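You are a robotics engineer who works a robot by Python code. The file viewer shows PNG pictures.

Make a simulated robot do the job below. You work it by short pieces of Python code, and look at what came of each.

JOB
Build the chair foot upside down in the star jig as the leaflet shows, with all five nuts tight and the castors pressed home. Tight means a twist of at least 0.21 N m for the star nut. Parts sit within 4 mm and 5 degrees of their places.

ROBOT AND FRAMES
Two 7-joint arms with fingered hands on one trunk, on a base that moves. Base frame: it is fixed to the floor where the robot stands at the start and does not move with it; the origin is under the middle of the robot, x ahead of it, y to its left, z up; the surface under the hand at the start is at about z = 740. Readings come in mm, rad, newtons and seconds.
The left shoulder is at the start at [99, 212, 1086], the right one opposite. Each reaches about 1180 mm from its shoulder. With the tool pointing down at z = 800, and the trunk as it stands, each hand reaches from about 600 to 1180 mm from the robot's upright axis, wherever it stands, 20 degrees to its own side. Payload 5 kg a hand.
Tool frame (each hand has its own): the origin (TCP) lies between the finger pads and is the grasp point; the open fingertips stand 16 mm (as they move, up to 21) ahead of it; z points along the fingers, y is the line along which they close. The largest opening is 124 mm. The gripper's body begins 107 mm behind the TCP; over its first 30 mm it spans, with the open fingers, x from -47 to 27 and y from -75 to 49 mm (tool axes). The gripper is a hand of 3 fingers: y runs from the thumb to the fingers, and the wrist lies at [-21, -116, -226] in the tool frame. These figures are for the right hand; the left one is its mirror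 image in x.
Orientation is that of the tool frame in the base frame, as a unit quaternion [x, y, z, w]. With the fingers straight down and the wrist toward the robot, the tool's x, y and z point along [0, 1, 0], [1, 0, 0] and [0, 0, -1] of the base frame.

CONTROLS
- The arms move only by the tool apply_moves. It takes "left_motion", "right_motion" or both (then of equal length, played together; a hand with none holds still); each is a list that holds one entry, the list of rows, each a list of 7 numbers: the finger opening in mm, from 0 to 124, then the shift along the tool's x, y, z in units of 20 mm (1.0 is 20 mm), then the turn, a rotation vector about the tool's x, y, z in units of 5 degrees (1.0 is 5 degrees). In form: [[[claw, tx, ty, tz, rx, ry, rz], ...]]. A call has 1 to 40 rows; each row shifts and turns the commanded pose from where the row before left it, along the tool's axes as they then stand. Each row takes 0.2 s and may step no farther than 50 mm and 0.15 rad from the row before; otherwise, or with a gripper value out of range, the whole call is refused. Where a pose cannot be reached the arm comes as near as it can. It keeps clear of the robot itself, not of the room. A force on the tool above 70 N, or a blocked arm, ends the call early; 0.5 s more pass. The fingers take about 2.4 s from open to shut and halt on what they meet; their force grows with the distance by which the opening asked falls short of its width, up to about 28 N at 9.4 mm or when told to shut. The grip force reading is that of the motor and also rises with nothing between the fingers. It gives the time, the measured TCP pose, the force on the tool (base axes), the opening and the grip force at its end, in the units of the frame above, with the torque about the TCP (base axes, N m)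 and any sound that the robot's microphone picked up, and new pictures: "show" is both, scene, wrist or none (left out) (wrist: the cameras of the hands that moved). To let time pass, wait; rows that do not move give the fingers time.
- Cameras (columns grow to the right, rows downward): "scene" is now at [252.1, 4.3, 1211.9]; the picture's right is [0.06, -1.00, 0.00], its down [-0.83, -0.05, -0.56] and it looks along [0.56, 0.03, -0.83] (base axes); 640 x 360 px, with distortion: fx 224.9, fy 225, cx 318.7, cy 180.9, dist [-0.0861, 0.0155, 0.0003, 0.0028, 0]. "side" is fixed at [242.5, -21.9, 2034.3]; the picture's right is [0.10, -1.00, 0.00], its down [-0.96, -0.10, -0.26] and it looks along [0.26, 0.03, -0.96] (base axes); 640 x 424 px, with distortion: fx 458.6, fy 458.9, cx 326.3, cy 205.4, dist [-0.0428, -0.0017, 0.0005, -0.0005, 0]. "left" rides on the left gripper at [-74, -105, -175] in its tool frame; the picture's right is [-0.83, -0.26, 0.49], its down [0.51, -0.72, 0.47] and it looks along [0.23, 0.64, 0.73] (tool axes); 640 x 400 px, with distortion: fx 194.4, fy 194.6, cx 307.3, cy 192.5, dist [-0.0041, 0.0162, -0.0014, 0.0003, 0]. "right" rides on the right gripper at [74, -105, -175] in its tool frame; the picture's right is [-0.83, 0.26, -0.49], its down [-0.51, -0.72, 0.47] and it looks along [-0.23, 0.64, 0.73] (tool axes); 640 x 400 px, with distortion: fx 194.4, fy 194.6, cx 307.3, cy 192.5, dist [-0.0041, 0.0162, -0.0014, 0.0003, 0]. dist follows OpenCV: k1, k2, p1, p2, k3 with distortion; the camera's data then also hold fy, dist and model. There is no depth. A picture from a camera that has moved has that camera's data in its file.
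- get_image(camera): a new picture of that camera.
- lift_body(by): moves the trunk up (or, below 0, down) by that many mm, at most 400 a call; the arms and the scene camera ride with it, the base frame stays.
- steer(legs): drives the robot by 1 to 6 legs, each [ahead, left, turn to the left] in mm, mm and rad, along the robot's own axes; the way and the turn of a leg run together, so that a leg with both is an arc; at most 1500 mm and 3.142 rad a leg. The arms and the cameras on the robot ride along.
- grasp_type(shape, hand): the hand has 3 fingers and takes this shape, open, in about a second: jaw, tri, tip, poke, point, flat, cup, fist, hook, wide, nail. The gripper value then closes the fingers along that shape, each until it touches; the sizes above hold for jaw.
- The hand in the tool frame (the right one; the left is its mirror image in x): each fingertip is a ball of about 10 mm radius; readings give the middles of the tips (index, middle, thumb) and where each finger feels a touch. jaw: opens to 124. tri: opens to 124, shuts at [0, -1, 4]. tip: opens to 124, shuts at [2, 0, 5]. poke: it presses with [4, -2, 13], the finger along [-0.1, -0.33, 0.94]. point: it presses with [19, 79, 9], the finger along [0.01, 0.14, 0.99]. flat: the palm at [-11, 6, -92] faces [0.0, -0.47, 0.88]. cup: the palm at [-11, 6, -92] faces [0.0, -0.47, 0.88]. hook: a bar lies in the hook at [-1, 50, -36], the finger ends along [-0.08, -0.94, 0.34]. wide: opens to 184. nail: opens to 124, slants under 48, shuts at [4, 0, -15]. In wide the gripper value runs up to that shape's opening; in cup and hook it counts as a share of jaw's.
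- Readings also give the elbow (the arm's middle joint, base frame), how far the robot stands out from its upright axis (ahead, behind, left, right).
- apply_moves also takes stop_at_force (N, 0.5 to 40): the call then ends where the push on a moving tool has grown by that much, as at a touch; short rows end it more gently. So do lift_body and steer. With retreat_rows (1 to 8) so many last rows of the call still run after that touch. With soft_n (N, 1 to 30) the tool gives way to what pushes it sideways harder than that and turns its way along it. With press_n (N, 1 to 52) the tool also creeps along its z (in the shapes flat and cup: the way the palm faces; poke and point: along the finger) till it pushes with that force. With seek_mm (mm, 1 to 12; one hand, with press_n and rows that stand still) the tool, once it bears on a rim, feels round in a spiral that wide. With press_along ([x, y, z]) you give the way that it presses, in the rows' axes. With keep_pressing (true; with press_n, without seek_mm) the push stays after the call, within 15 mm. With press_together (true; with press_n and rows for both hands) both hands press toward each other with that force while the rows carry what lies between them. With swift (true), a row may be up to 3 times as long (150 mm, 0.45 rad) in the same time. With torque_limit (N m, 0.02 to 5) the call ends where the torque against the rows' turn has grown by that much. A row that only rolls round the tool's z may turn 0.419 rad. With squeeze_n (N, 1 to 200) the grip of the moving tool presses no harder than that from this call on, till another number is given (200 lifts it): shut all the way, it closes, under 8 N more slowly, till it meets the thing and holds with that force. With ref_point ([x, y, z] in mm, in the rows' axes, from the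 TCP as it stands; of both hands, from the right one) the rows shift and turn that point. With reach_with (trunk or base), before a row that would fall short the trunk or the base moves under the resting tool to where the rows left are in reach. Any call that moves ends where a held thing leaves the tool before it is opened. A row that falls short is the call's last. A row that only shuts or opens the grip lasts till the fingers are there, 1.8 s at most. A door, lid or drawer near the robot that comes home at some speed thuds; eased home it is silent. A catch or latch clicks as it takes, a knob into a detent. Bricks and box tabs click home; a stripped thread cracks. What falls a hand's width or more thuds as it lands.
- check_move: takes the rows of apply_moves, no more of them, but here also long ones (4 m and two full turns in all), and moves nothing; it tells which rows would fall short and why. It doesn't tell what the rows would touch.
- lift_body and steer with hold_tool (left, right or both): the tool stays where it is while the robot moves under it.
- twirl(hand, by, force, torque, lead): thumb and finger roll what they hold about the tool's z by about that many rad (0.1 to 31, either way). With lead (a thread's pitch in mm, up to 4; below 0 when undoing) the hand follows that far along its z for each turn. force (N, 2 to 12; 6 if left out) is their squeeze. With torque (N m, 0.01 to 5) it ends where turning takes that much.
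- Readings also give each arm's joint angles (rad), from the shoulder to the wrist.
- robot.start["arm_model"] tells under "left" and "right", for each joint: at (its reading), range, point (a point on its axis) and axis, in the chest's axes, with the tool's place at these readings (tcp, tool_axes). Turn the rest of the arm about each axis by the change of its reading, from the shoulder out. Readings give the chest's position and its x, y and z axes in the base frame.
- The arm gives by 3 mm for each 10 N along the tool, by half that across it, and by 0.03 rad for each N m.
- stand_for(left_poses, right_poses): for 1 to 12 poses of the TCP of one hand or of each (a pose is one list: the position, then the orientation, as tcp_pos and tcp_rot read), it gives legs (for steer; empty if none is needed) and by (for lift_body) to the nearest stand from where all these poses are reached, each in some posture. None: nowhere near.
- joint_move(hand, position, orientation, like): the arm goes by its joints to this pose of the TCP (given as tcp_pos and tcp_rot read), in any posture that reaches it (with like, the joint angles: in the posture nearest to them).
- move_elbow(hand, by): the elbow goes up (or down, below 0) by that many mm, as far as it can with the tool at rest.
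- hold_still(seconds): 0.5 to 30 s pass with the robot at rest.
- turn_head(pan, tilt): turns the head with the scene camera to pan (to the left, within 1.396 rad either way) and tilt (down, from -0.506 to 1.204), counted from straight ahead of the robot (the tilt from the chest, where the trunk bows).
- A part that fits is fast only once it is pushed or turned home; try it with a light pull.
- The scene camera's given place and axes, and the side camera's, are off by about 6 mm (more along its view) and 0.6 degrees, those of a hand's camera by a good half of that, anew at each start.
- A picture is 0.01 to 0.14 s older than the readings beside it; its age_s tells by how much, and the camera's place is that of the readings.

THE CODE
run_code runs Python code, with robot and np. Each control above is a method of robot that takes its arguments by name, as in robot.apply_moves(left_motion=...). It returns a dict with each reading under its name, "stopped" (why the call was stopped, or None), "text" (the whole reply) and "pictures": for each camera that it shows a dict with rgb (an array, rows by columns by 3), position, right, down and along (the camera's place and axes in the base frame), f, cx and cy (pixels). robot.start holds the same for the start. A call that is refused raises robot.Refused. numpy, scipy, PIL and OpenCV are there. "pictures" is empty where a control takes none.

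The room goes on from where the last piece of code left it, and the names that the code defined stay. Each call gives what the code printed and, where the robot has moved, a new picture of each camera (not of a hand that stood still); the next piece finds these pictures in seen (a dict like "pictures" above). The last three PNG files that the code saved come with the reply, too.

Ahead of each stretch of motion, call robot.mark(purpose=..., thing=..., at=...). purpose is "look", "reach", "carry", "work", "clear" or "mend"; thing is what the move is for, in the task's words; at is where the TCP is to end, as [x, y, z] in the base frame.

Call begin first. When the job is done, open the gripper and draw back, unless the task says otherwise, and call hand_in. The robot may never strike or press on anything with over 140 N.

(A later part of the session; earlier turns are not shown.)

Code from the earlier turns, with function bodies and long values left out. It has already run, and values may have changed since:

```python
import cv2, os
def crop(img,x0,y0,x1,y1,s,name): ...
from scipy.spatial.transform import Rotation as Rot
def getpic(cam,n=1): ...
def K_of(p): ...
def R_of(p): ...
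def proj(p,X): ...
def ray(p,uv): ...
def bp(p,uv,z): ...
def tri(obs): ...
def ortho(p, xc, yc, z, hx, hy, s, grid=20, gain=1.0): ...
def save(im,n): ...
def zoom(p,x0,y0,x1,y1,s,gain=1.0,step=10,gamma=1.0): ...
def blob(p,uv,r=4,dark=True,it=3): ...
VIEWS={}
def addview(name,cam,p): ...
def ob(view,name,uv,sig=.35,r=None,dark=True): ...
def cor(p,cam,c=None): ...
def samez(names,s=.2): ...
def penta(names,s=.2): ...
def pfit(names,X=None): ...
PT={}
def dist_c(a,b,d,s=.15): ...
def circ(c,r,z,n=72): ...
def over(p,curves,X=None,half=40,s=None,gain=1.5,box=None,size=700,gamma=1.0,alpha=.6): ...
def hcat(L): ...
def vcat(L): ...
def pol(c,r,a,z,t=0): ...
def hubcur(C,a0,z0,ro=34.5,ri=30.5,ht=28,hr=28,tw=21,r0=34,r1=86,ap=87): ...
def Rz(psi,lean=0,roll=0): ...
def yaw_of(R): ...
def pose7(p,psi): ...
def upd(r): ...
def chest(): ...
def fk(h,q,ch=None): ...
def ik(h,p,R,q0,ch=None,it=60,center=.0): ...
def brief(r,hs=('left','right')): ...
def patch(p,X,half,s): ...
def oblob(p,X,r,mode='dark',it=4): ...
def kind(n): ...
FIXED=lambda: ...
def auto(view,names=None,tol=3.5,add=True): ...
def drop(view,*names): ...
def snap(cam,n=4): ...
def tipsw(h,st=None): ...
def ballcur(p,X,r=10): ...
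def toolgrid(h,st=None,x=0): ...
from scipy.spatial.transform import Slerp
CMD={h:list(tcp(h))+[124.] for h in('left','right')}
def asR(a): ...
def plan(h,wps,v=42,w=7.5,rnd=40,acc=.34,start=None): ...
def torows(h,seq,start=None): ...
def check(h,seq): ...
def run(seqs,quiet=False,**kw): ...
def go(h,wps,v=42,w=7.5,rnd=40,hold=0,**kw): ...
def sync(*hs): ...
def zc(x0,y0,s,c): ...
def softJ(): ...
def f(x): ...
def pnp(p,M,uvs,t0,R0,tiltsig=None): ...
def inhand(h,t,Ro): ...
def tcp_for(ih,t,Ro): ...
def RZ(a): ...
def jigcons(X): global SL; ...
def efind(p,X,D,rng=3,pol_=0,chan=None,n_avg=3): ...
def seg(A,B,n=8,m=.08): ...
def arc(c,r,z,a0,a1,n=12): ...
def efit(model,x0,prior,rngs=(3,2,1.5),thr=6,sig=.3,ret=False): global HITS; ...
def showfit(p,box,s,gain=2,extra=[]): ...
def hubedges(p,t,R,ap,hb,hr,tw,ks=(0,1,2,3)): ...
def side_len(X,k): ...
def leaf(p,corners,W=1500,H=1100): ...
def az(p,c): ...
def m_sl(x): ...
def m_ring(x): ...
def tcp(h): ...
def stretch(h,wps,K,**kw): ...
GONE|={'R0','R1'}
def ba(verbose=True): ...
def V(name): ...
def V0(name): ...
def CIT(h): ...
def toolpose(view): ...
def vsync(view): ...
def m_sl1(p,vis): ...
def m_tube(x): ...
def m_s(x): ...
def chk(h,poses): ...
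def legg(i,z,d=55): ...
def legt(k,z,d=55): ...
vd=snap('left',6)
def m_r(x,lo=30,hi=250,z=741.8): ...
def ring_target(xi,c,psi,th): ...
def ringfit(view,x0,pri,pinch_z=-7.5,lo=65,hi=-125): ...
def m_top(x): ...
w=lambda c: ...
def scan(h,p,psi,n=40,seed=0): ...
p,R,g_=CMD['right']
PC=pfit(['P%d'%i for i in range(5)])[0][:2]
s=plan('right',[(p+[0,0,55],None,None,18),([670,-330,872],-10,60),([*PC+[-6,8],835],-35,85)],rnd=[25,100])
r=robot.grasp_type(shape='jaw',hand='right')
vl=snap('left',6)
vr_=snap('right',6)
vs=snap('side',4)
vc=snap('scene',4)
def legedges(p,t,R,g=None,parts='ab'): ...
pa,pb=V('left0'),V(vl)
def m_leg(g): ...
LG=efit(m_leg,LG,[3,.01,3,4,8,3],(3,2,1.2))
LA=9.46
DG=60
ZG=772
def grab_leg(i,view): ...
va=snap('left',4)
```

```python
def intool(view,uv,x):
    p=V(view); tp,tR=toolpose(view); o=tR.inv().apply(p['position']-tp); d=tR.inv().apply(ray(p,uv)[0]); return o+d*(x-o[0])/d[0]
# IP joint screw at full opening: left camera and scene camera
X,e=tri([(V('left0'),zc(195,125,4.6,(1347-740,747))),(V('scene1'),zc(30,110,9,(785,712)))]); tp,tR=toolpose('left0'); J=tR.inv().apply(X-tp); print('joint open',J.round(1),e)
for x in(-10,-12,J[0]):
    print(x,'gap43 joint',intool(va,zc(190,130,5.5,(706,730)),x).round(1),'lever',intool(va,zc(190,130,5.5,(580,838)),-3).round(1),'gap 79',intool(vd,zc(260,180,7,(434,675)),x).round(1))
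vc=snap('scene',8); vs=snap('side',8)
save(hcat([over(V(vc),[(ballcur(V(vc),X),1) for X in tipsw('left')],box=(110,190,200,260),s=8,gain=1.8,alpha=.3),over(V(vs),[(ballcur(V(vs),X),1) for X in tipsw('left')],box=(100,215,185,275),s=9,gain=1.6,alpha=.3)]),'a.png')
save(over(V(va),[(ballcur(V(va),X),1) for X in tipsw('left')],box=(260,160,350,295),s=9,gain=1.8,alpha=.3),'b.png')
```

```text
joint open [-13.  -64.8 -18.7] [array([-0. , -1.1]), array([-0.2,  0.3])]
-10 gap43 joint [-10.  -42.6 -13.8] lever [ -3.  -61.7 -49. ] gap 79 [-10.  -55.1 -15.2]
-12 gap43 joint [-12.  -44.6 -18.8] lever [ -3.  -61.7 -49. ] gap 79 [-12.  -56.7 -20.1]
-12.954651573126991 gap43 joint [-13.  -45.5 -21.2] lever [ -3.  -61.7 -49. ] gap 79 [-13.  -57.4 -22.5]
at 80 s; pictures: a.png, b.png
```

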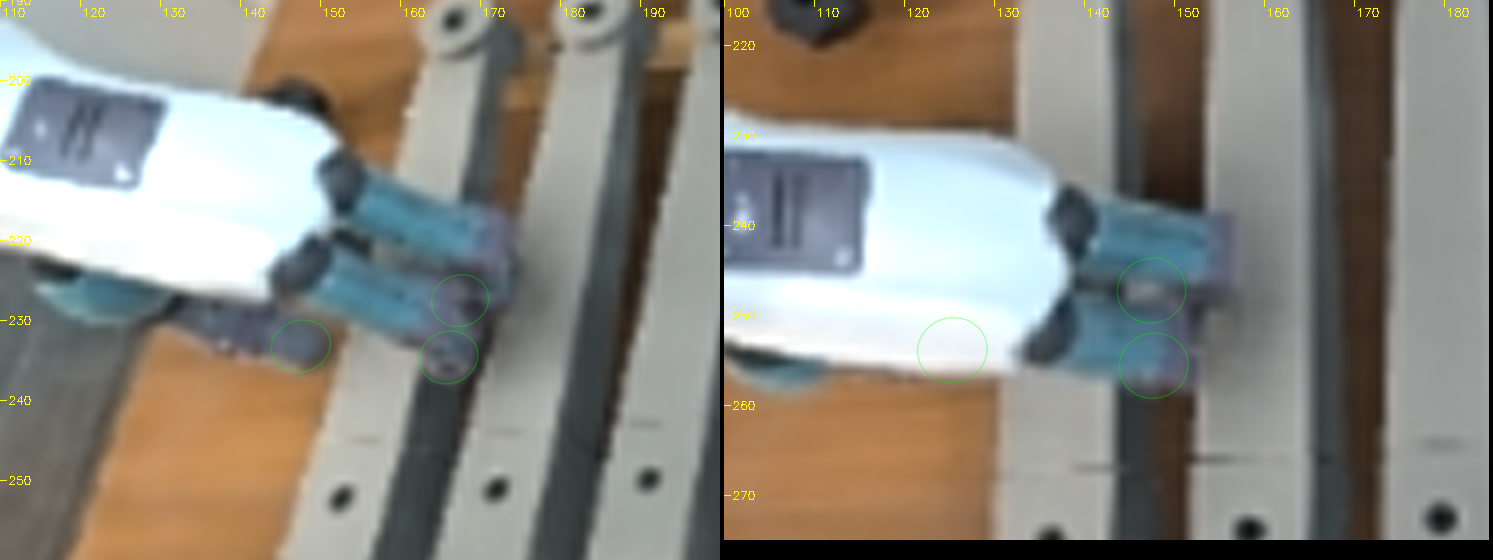

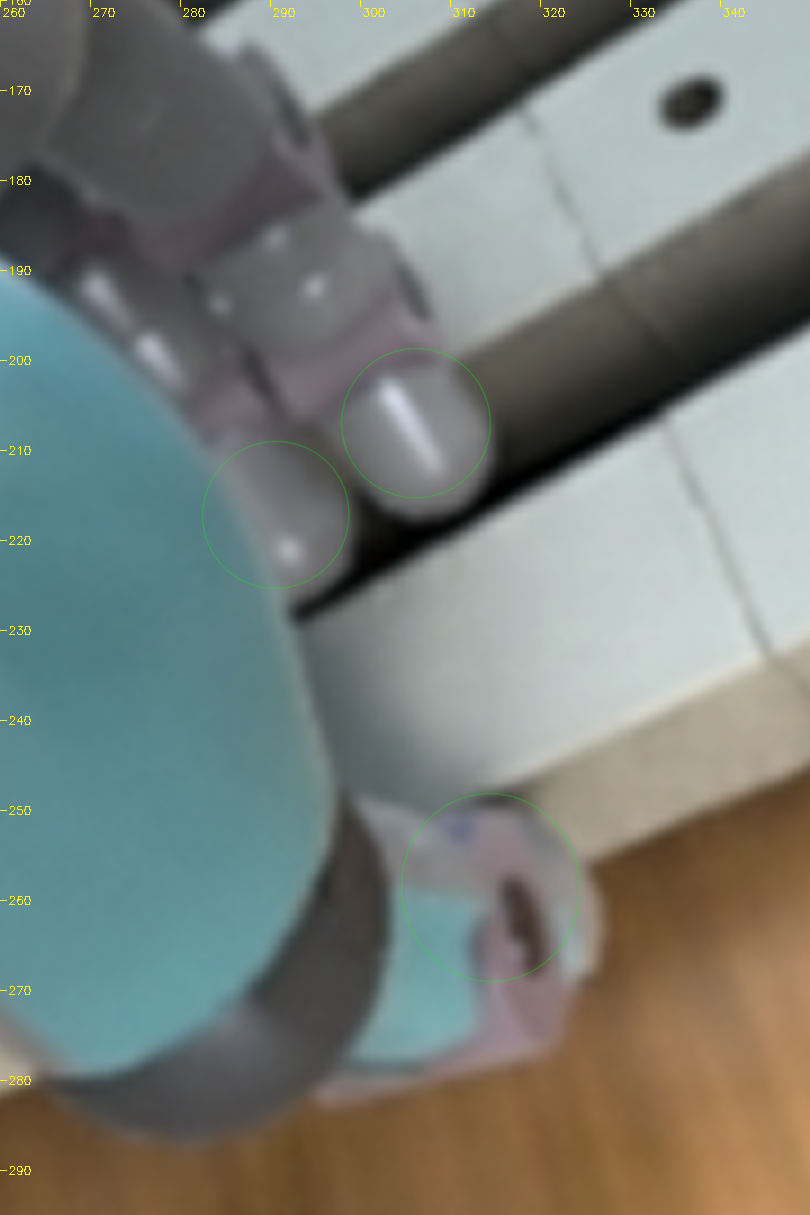

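```python
LEAN=7; GO=62; DG=55
def leggrasp(i,d=DG,side=29.0,dz=0):
    R=Rz(LA-90,LEAN); th=pol(PT['Ls%d'%i],d,LA,771.3+dz,side)
    return th-R.apply([0,-41,4]),R
sync('left'); p,R,g=CMD['left']
gp,gR=leggrasp(0)
s=plan('left',[(p+[0,0,42],None,None,16),(gp+[0,0,52],gR,GO),(gp+[0,0,33],None,None,12)],v=38,rnd=[22,18]); print(len(s),check('left',s))
robot.mark(purpose='mend',thing='leg',at=gp.tolist())
r=run({'left':s})
vl=snap('left',6); vs=snap('side',4)
save(vcat([auto(x,['Ls%d'%i for i in range(5)]+['Lc%d'%i for i in range(5)]+['J0','NB'],tol=5,add=False) for x in[vl,vs]]),'a.png')
save(zoom(V(vl),190,130,450,330,5.5,1.6),'b.png')
```

```text
13 every row is in reach
left fingertips at the last pose, as now bent (base frame): [[432.0, 242.0, 792.0], [454.0, 247.0, 792.0], [429.0, 305.0, 802.0]]
t 83.2 stopped None
left [433.9 272.1 799.8] yaw -80.38 tilt [-1.61  6.86] F [-0.3, 0.0, 0.4] T [-0.01, 0.01, -0.01] gap 61.8 gf 0.0
   q [0.307, 0.962, -0.213, 2.21, 1.276, -1.328, -0.791] elb [67.4, 599.2, 1003.4] tips [[-9.2, 39.9, 4.8], [16.4, 41.2, 4.1], [-0.5, -41.7, 2.7]]
   err [-1.02 -1.33 -3.47] [-0.02  0.44  0.22]
    ["left joints allow a turn about the tool's z of: [3.142, -3.491]"]
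at 83 s; pictures: scene, left, side, a.png, b.png
```

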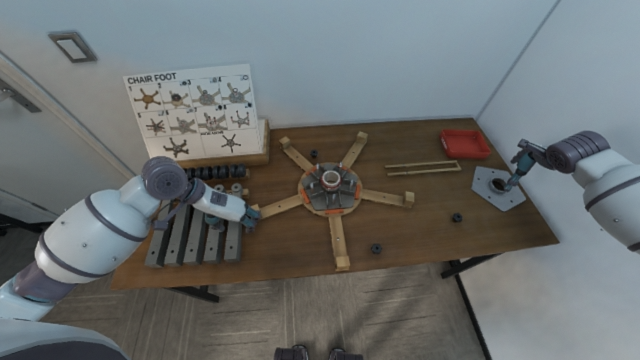

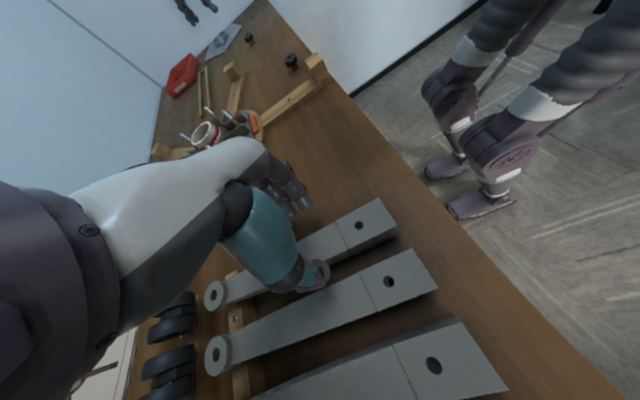

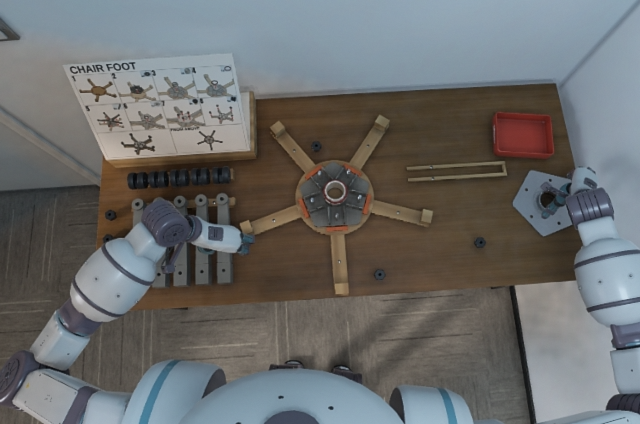

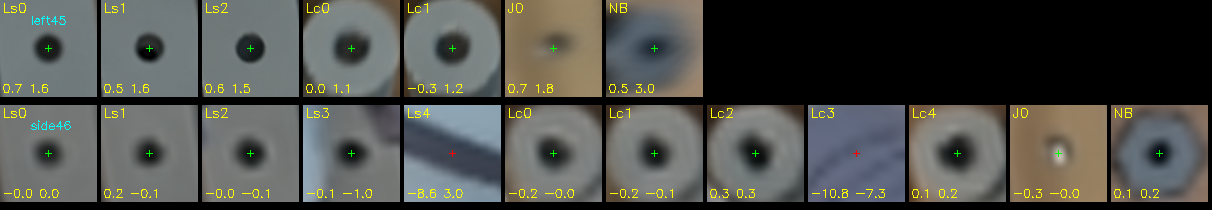

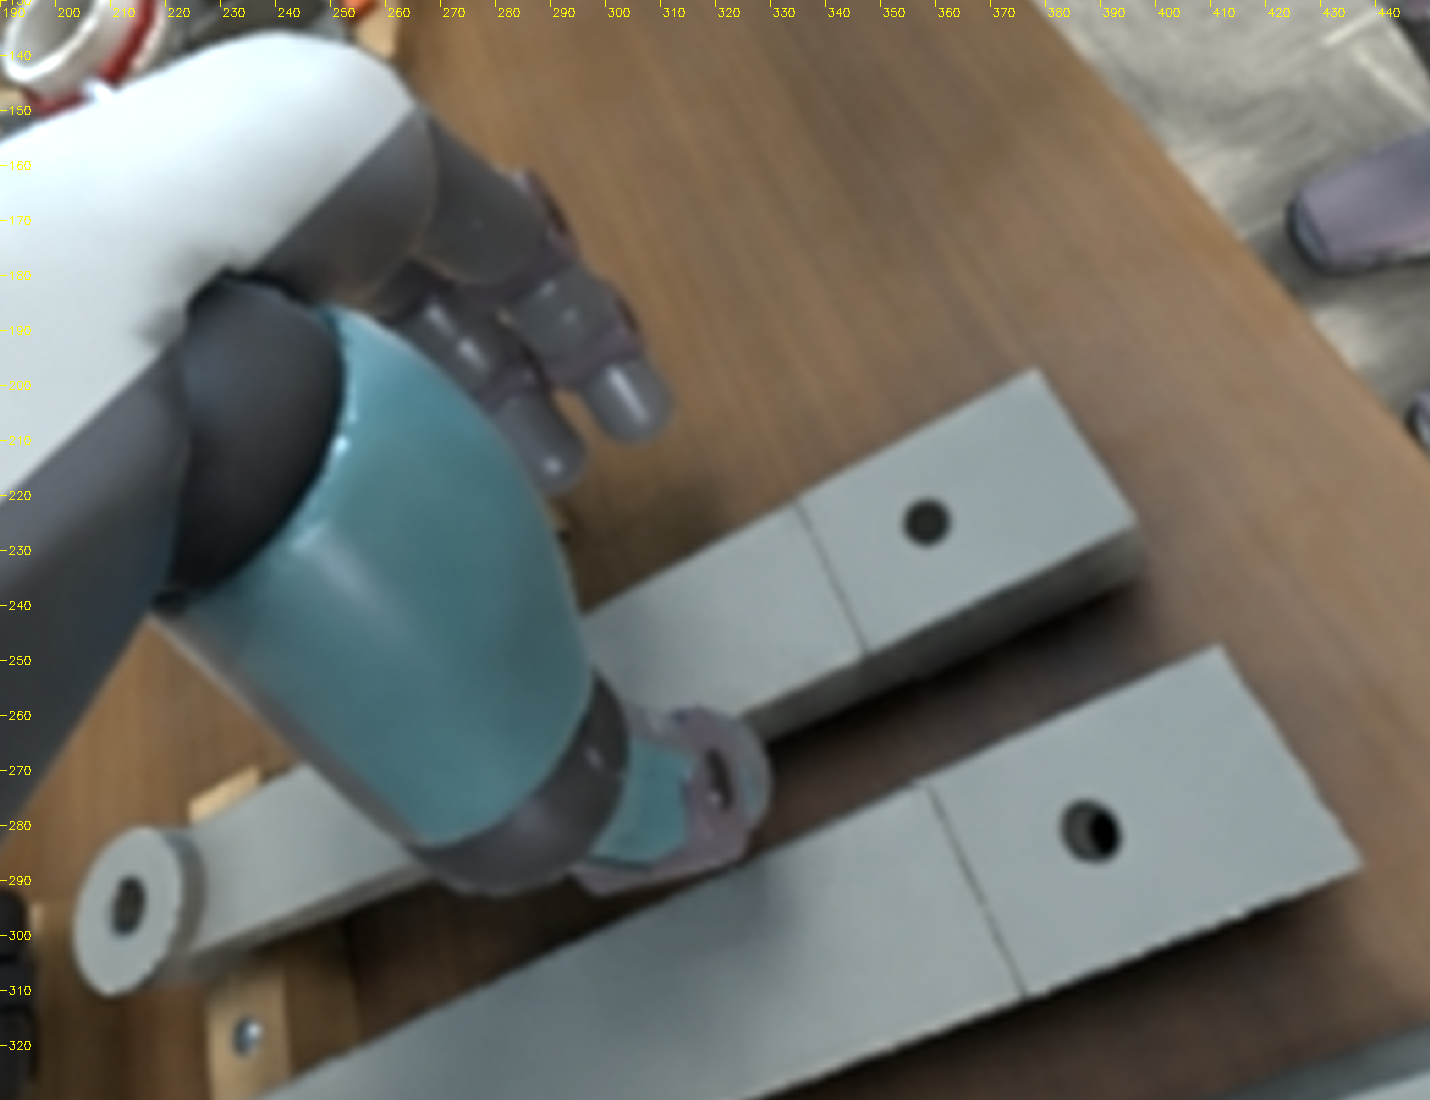

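```python
auto(vl,['Ls0','Ls1','Ls2','Lc0','Lc1','NB'],tol=5); ba([vl]); print(CIT('left')[0])
def grab_leg(i,view,d=DG,side=29.0):
    vsync(view); gp,gR=leggrasp(i,d,side); p=CMD['left'][0]
    r=go('left',[(gp+[0,0,20],gR,GO,6),(gp,None,None,4.5)],rnd=2,stop_at_force=5)
    if r['stopped']: return False
    p,R,_=CMD['left']; r=run({'left':[(p,R,0)]*2},squeeze_n=200); return True
robot.mark(purpose='reach',thing='leg',at=leggrasp(0)[0].tolist())
ok=grab_leg(0,vl)
va=snap('left',4)
save(zoom(V(va),170,130,450,330,5,1.6),'b.png')
```

```text
left45 rms 0.11 dpos(base) [-0.5 -0.9  0.4] [ 0.1 -0.9 -0.3] []
scene [-0.7  0.9  5.2] [ 0.33 -0.2  -0.46]
side [ 0.7 -2.  -2.6] [ 0.15 -0.02 -0.03]
left [ 1.1 -0.5 -1.3] [-0.06 -0.23  0.04]
right [-0.4  1.9 -3.7] [ 0.05 -0.05 -0.14]
cost 134.8
[ -74.64412043 -105.94256946 -174.96186883]
vsync [-0.5  0.9  1.4] [-0.14 -0.07 -0.05]
t 85.1 stopped None
left [436.5 274.8 770.1] yaw -81.02 tilt [-0.9   7.04] F [0.8, 0.6, -0.1] T [0.01, 0.01, -0.01] gap 61.8 gf 0.0
   q [0.298, 0.942, -0.246, 2.162, 1.239, -1.293, -0.843] elb [64.7, 595.2, 995.3] tips [[-9.2, 39.9, 4.8], [16.4, 41.2, 4.1], [-0.5, -41.7, 2.7]]
   err [ 1.19  1.24 -0.17] [ 0.15 -0.19 -0.51]
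    ['left_touch: [-, -, [-1.1, -54.8, -4.0]]', "left joints allow a turn about the tool's z of: [3.316, -2.269]"]
t 88.0 stopped None
left [436.4 274.8 770.4] yaw -81.02 tilt [-0.89  6.93] F [-0.1, 0.0, 0.6] T [-0.05, -0.04, -0.12] gap 22.2 gf 27.8
   q [0.297, 0.942, -0.244, 2.162, 1.243, -1.293, -0.845] elb [66.1, 593.4, 996.8] tips [[-6.7, 16.0, 5.1], [16.4, 14.7, 5.2], [-0.2, -33.8, 3.8]]
   err [1.09 1.24 0.13] [ 0.03 -0.2  -0.51]
    ['left_touch: [[-7.0, 9.1, 5.1], [15.9, 7.8, 6.0], [-0.1, -25.9, 3.0]]', "left joints allow a turn about the tool's z of: [3.316, -2.269]"]
at 88 s; pictures: scene, left, side, b.png
```

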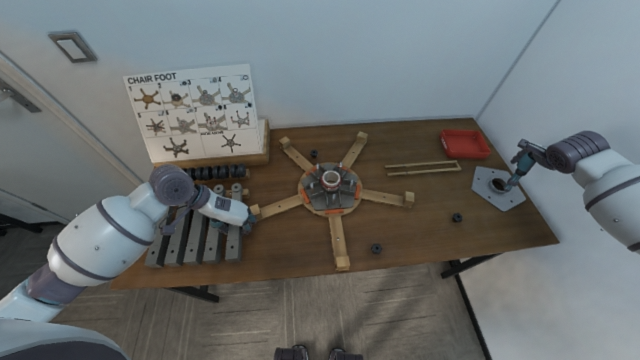

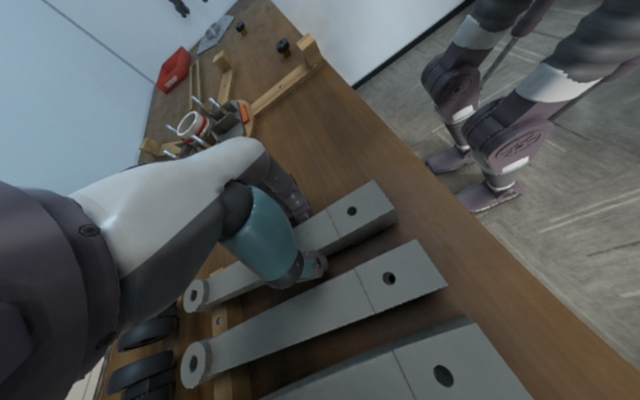

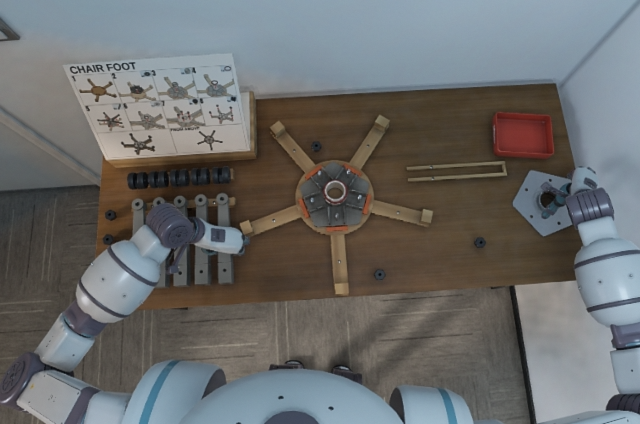

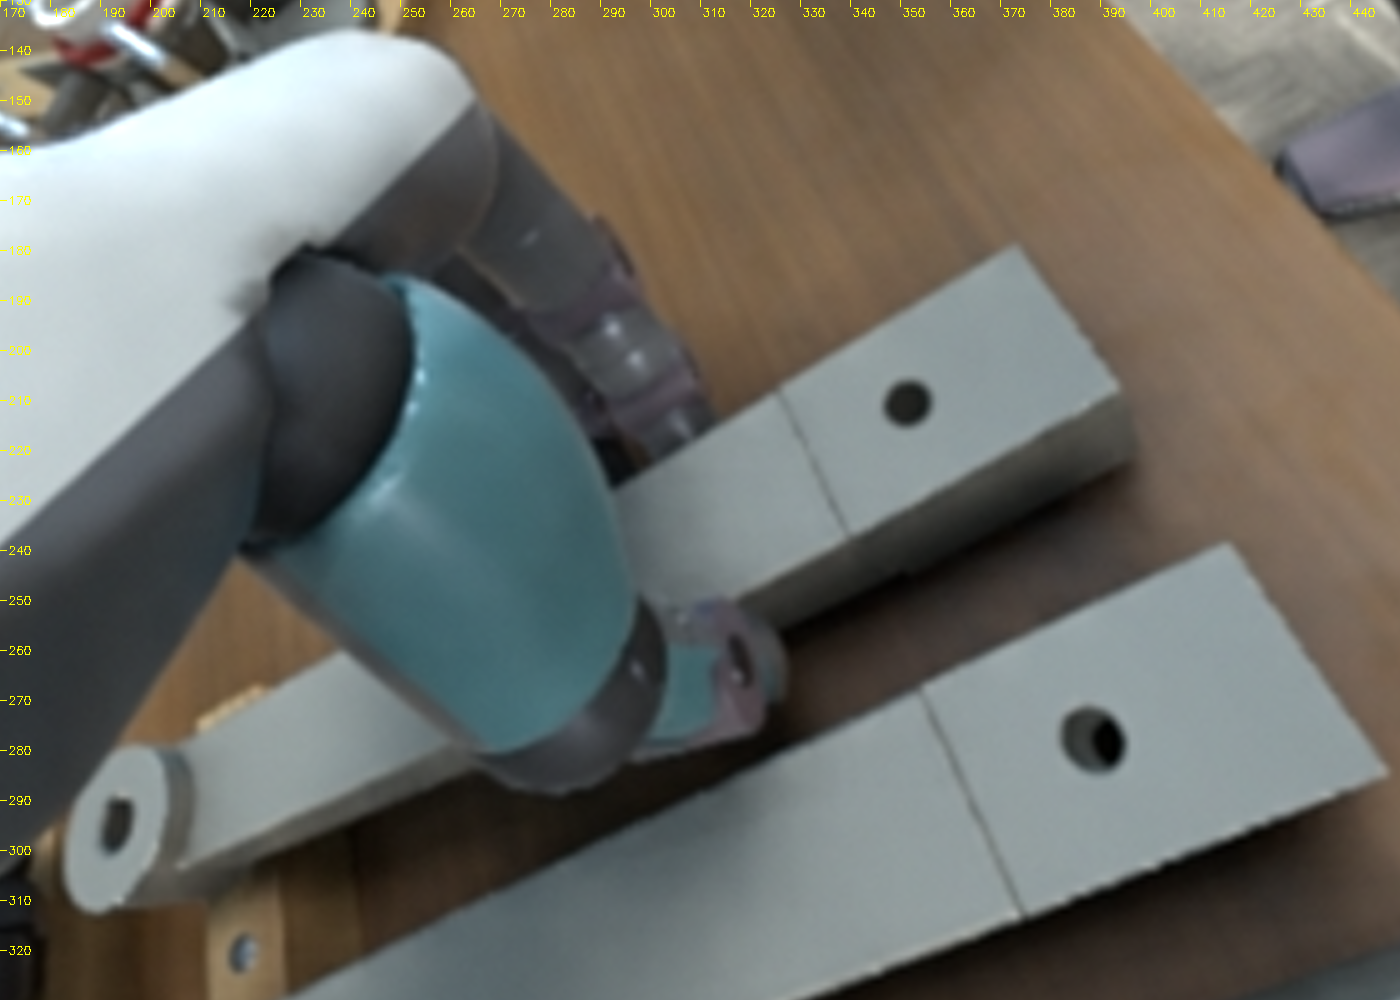

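```python
GONE|={'Ls0','Lc0'}
HB=39.5
def legmodel(p,t,R,hb=None,side=1,vis=None):
    xi_,xj,w0,w1,z1,rb=LG; hb=hb or HB; L=[]
    def add(XD,**k): L.append((p,R.apply(XD[0])+t,R.apply(XD[1]),k))
    tp_=lambda s,sg:[s,sg*(w0+(w1-w0)*(s-xj)/(180-xj)),z1*(s-xj)/(180-xj)]
    add(seg([xi_,-w0,0],[xi_,w0,0],10,.1)); add(seg([xi_,-w0,0],[xj,-w0,0],14)); add(seg([xi_,w0,0],[xj,w0,0],14))
    add(seg([xi_,w0,-hb],[xj-3,w0,-hb],12))
    add(seg(tp_(26,-1),tp_(52,-1),6)); add(seg(tp_(26,1),tp_(42,1),4))
    add(seg(tp_(140,-1),tp_(178,-1),6)); add(seg(tp_(125,1),tp_(178,1),8))
    add(arc([0,0],RH,0,0,340,18)); add(arc([200,0],rb,17.6,-100,60,12)); add(arc([200,0],RS,17.6,0,330,12))
    return L
RH,RS=4.7,5.6
pa=V(vl)
def m(x):
    global RH,RS
    RH,RS=x[1],x[2]; return legmodel(pa,PT['Ls0'],RZ(LA),x[0])
x=efit(m,[39.5,4.7,5.6],[3,1,1],(2.5,1.5,1.2)); HB,RH,RS=x
A=showfit(pa,(190,180,410,320),3.6,1.6)
def legfit(view,ih,pri=(3,3,2,3,2,2),rngs=(4,2.5,1.5,1.2),p=None):
    p=p or V(view); tp,tR=toolpose(view); t0=tp+tR.apply(ih[0]); R0=tR*ih[1]
    pose=lambda x:(t0+R0.apply(x[:3]),R0*Rot.from_rotvec(np.radians(x[3:6])))
    x=efit(lambda x:legmodel(p,*pose(x)),np.zeros(6),pri,rngs,thr=5); t,R=pose(x)
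    print('leg hole',t.round(2),'yaw,pitch,roll',R.as_euler('ZYX',degrees=True).round(2))
    return t,R,(tR.inv().apply(t-tp),tR.inv()*R),p
tp,tR=toolpose(va); ih=(tR.inv().apply(pol(PT['Ls0'],0,LA,778.2,-4)-tp),tR.inv()*RZ(LA))
t,R,IHL,p=legfit(va,ih); print(IHL[0])
save(hcat([A,showfit(p,(170,170,410,320),3.3,1.6)]),'a.png')
def studmodel(p,c,rs=4.0,rt=3.4,lo=18):
    a=az(p,c); L=[]
    for sg in(-1,1): L.append((p,*seg(pol(c,rs,a+90*sg,c[2]-2.5),pol(c,rs,a+90*sg,c[2]-lo),5,0),{}))
    L.append((p,*arc(c,rt,c[2],a+120,a+240,7),dict(n_avg=1)))
    return L
GV=[(V('left15'),[0,1,2,3,4]),(V('left21'),[0,1,2,4]),(V('left20'),[0,1,4]),(V('right14'),[0,3,4]),(V('right31'),[0,1,3,4])]
def m(x): return [l for p,ks in GV for k in ks for l in studmodel(p,pol(x,70,x[3]+72*k,x[2]),x[4],x[5])]
xg=efit(m,[627,-8.3,815.5,-171.03,4,3.4],[2,2,2,1,1,.2],(2,1.5,1.2))
T=[showfit(p,tuple(np.r_[proj(p,pol(xg,70,xg[3]+72*k,xg[2]-7))-14,proj(p,pol(xg,70,xg[3]+72*k,xg[2]-7))+14].astype(int)),7,1.6) for p,ks in GV for k in ks]
save(vcat([hcat(T[i:i+7]) for i in range(0,len(T),7)]),'b.png')
```

```text
efit n 113 med 0.14 out 0 x [37.33  4.4   5.41] sd [0.49 0.08 0.16]
efit n 116 med 0.10 out 1 x [-0.97  0.85  0.27  1.8  -0.29  1.01] sd [0.07 0.15 0.38 0.18 0.12 0.06]
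leg hole [378.62 273.26 778.47] yaw,pitch,roll [10.46 -0.3   1.79]
[-56.60958623  -8.20427559  -6.5366399 ]
efit n 296 med 0.19 out 7 x [ 627.17   -8.21  815.26 -170.87    4.11    3.37] sd [0.04 0.04 0.14 0.03 0.03 0.08]
at 88 s; pictures: a.png, b.png
```

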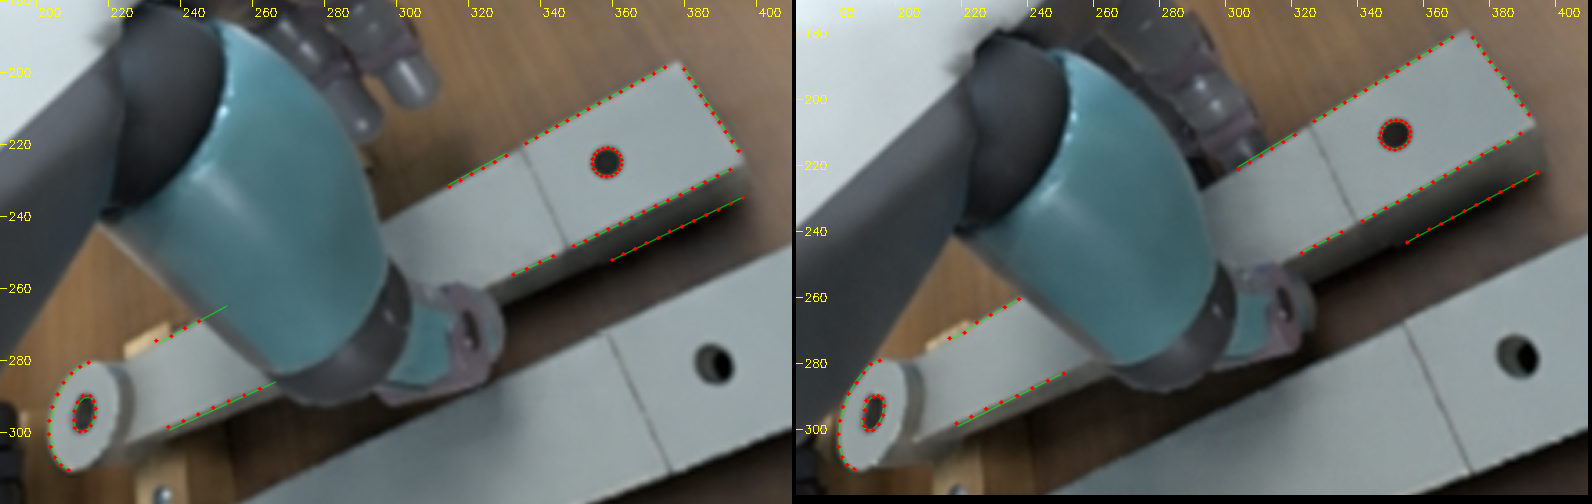

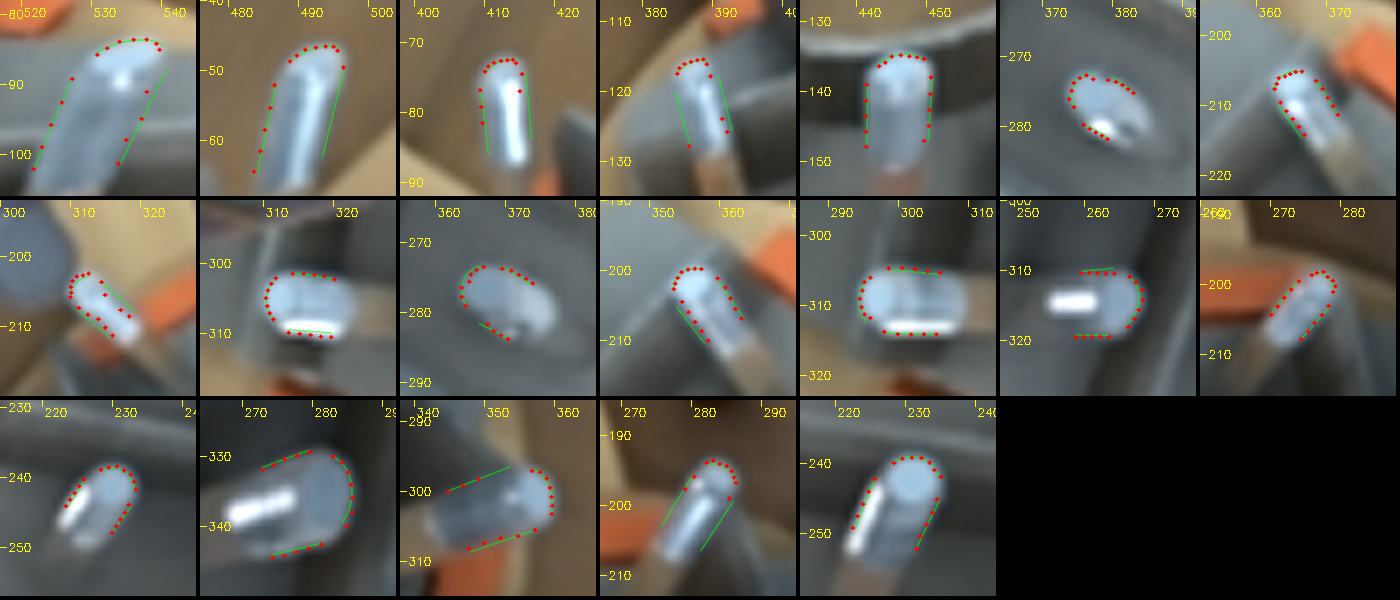

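```python
HB=38.; XG=xg.copy()
sync('left'); p,R,g=CMD['left']
robot.mark(purpose='carry',thing='leg',at=legt(0,790).tolist())
r=go('left',[(p+[0,0,12],None,None,8),(p+[8,-10,65],None,None,22)],rnd=8)
vb=snap('left',4)
t,R,IHL,p=legfit(vb,IHL); print(IHL[0])
save(showfit(p,(170,170,410,320),5,1.6),'a.png')
```

```text
t 89.7 stopped None
left [443.  263.4 833.8] yaw -80.80 tilt [-1.03  7.14] F [-0.3, 0.0, -2.3] T [-0.02, 0.05, 0.01] gap 20.7 gf 28.0
   q [0.38, 0.958, -0.22, 2.236, 1.295, -1.386, -0.745] elb [90.4, 598.3, 1005.8] tips [[-6.7, 16.0, 5.1], [16.4, 14.7, 5.2], [0.1, -32.4, 4.0]]
   err [-1.4 -1.4 -1.6] [0.22 0.12 0.23]
    ['left_touch: [[-6.3, 9.5, 5.9], [16.2, 8.3, 5.9], [-0.1, -26.3, 3.0]]', "left joints allow a turn about the tool's z of: [3.316, -1.396]"]
efit n 113 med 0.09 out 1 x [ 0.6  -0.88  0.99  0.8   1.17  0.53] sd [0.07 0.17 0.39 0.18 0.12 0.07]
leg hole [388.45 260.96 843.02] yaw,pitch,roll [11.13  0.94  2.67]
[-55.99033861  -7.43348978  -7.60103971]
at 90 s; pictures: scene, left, side, a.png
```

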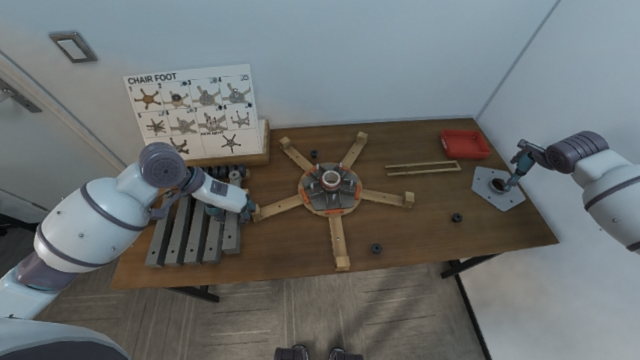

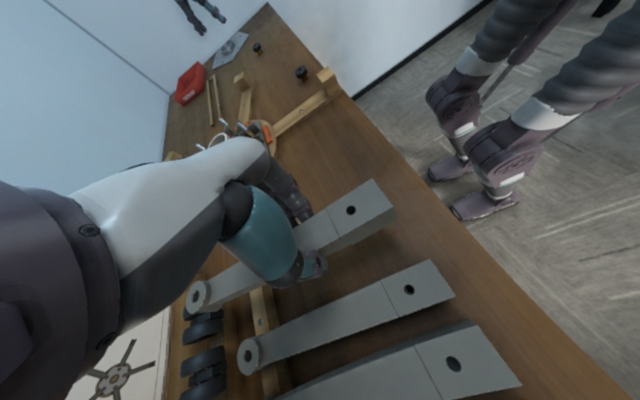

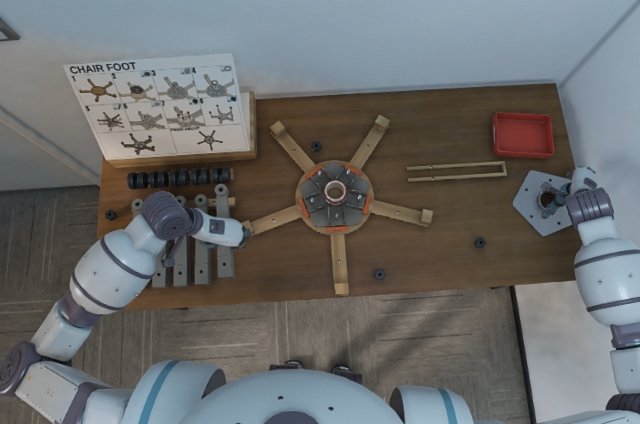

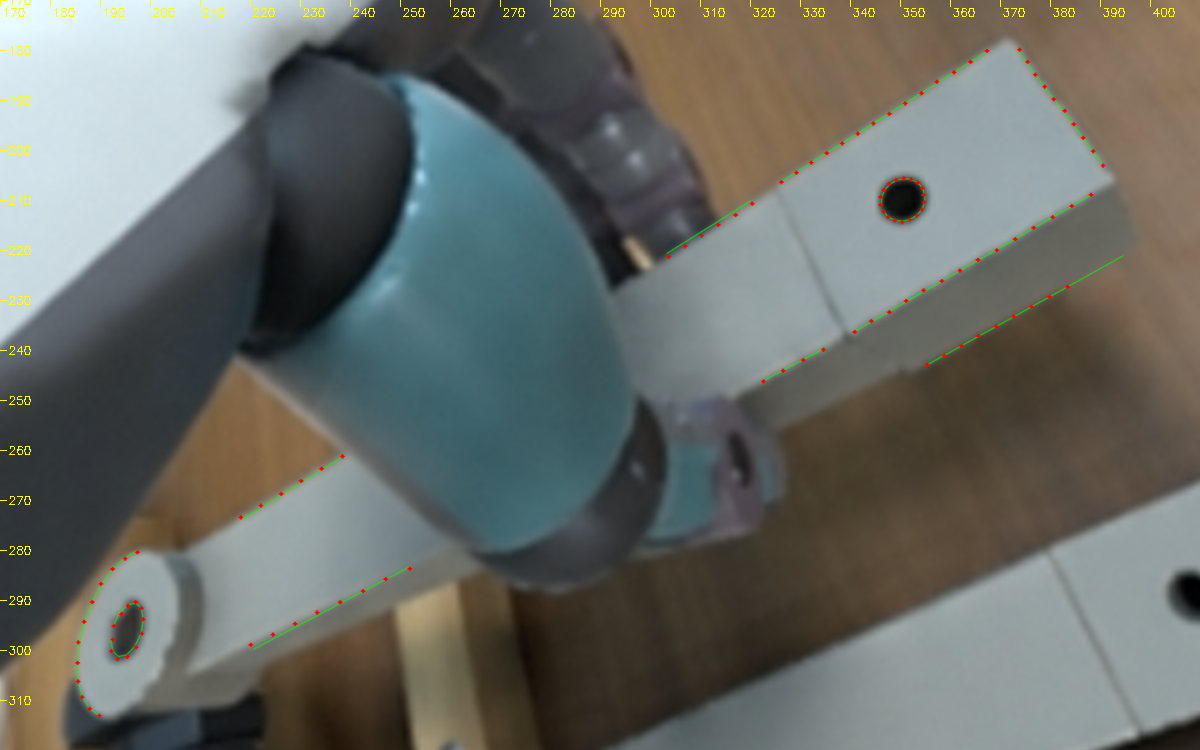

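```python
def studpos(k,x=None): x=XG if x is None else x; return pol(x,70,x[3]+72*k,x[2])
def leg_hover(k,ih,dz=6): return tcp_for(ih,studpos(k)+[0,0,HB+dz],RZ(XG[3]+72*k))
def rotz(R,a): return RZ(a)*R
def carry_leg(k,ih,turn,mid,lift=None):
    pt,Rt=leg_hover(k,ih); p,R,g=CMD['left']; zt=pt[2]+14
    w=[]
    if lift: w.append((p+[0,0,12],None,None,8)); w.append(([p[0]+4,p[1]-8,zt-12],None,None,25))
    R1=Slerp([0,1],Rot.concatenate([R,rotz(Rt,-turn)]))(.5)
    if mid is not None:
        for f,m in mid: w.append(([*m,zt],rotz(R1,turn*f),None))
    w.append((pt+[0,0,12],rotz(Rt,-turn*.02),None)); w.append((pt,Rt,None,6))
    n=len(w); rnd=([8,45] if lift else [])+[90]*len(mid or [])+[12]
    return plan('left',w,v=36,w=7,rnd=rnd)
vsync(vb)
s=carry_leg(0,IHL,-182,[(.12,(480,235)),(.5,(560,120))]); print(len(s)); print(check('left',s[:40]))
print(np.round([[*x[0],yaw_of(x[1])] for x in s[::3]]))
```

```text
vsync [1.8 0.1 0.9] [-0.08 -0.   -0.07]
31
every row is in reach
left fingertips at the last pose, as now bent (base frame): [[507.0, -2.0, 845.0], [484.0, -6.0, 845.0], [506.0, -52.0, 850.0]]
[[ 447.  262.  836.  -82.]
 [ 474.  238.  858.  -98.]
 [ 500.  206.  865. -118.]
 [ 522.  175.  866. -139.]
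 [ 538.  140.  866. -159.]
 [ 543.  106.  866. -179.]
 [ 539.   75.  866.  160.]
 [ 527.   42.  865.  140.]
 [ 514.   10.  865.  119.]
 [ 503.  -16.  863.  102.]
 [ 501.  -20.  852.   97.]]
at 90 s; pictures: scene, side
```

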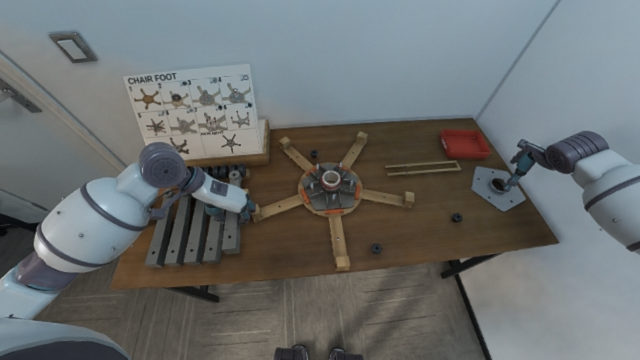

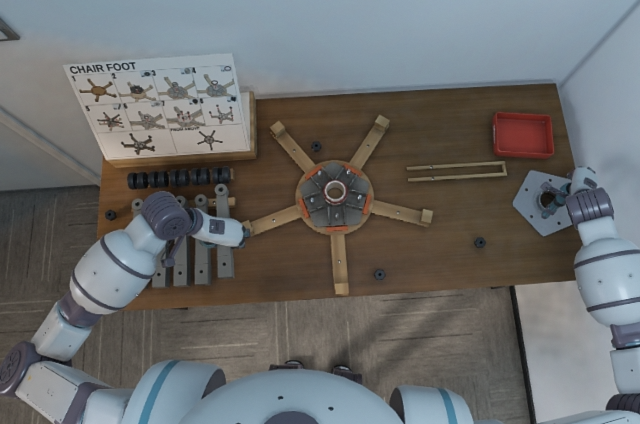

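```python
r=run({'left':s})
vb=snap('left',6)
def visible(p,X,boxes):
    o=p['position']
    for t,R,lo,hi in boxes:
        a=R.inv().apply(o-t); d=R.inv().apply(X-t)-a
        with np.errstate(divide='ignore',invalid='ignore'):
            t1=(np.array(lo)-a)/d; t2=(np.array(hi)-a)/d
        if max(np.minimum(t1,t2).max(),0)<min(np.maximum(t1,t2).min(),.995): return False
    return True
HM={'left':np.array([(0,170),(75,185),(150,160),(245,132),(268,145),(300,175),(318,215),(334,262),(322,285),(295,292),(262,288),(215,245),(190,290),(125,345),(70,400),(0,400)],np.float32),
    'right':np.array([(640,165),(530,182),(365,130),(345,145),(315,170),(298,215),(280,275),(290,295),(320,295),(352,288),(395,245),(430,295),(490,335),(560,400),(640,400)],np.float32)}
def unmasked(h,uv): return cv2.pointPolygonTest(HM[h],(float(uv[0]),float(uv[1])),True)<-4 and 8<uv[0]<632 and 8<uv[1]<392
def hubfit(view,boxes,p=None,ks=None,lo=14):
    p=p or V(view); h=VIEWS[view][0]
    if ks is None: ks=[k for k in range(5) if all(unmasked(h,proj(p,studpos(k)-[0,0,d])) and visible(p,studpos(k)-[0,0,d],boxes) for d in(0,8))]
    m=lambda x:[l for k in ks for l in studmodel(p,studpos(k,x),4.1,3.37,lo)]
    best=None
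    for dx in np.arange(-4,4.1,.7):
        for dy in np.arange(-4,4.1,.7):
            x=XG[:4]+[dx,dy,0,0]; sc=sum(np.minimum(efind(p,X,D,.3,**o)[2],25).sum() for _,X,D,o in m(x))
            if best is None or sc>best[0]: best=(sc,x)
    x=efit(m,best[1],[3,3,.8,.7],(1.5,1.2,1),thr=5)
    T=[showfit(p,tuple(np.r_[proj(p,studpos(k,x)-[0,0,7])-15,proj(p,studpos(k,x)-[0,0,7])+15].astype(int)),8,1.6) for k in ks]
    print('studs',ks); return x,hcat(T)
def align_leg(view,k,ih):
    t,R,ih,p=legfit(view,ih); A=showfit(p,(170,120,450,370),4.4,1.6,[(studpos(j),2) for j in range(5)])
    x,B=hubfit(view,[(t,R,[-36,-21,-40],[215,21,3])],p)
    save(vcat([A,B]),'a.png')
    bot=t+R.apply([0,0,-HB]); print('hole bottom',bot.round(2),'stud',studpos(k,x).round(2),'d',(studpos(k,x)-bot).round(2))
    return ih,x
IHL,xh=align_leg(vb,0,IHL)
```

```text
t 96.3 stopped None
left [502.8 -18.7 851. ] yaw 97.49 tilt [-0.42 -4.16] F [0.3, 0.2, -3.6] T [0.01, -0.05, 0.05] gap 20.8 gf 27.6
   q [1.957, 0.222, -2.002, 1.927, 1.573, -1.717, -2.868] elb [533.2, 281.7, 1259.4] tips [[-7.8, 15.4, 5.1], [17.1, 15.3, 5.4], [0.3, -34.4, 4.0]]
   err [ 1.3   0.87 -1.22] [ 0.47 -0.13  0.25]
    ['left_touch: [[-8.1, 9.3, 5.1], [15.8, 8.4, 5.3], [1.1, -27.5, 2.8]]', "left joints allow a turn about the tool's z of: [0.175, -2.967]"]
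efit n 97 med 0.17 out 2 x [ 0.34  2.26  0.44  0.29  0.31 -1.55] sd [0.09 0.23 0.47 0.24 0.14 0.09]
leg hole [559.5  -20.57 858.12] yaw,pitch,roll [-172.21    0.49   -0.15]
efit n 68 med 0.23 out 0 x [ 626.46   -8.67  815.24 -170.71] sd [0.11 0.11 0.26 0.06]
studs [1, 2, 3, 4]
hole bottom [559.81 -20.42 820.12] stud [557.37 -19.97 815.24] d [-2.44  0.45 -4.88]
at 96 s; pictures: scene, left, side, a.png
```

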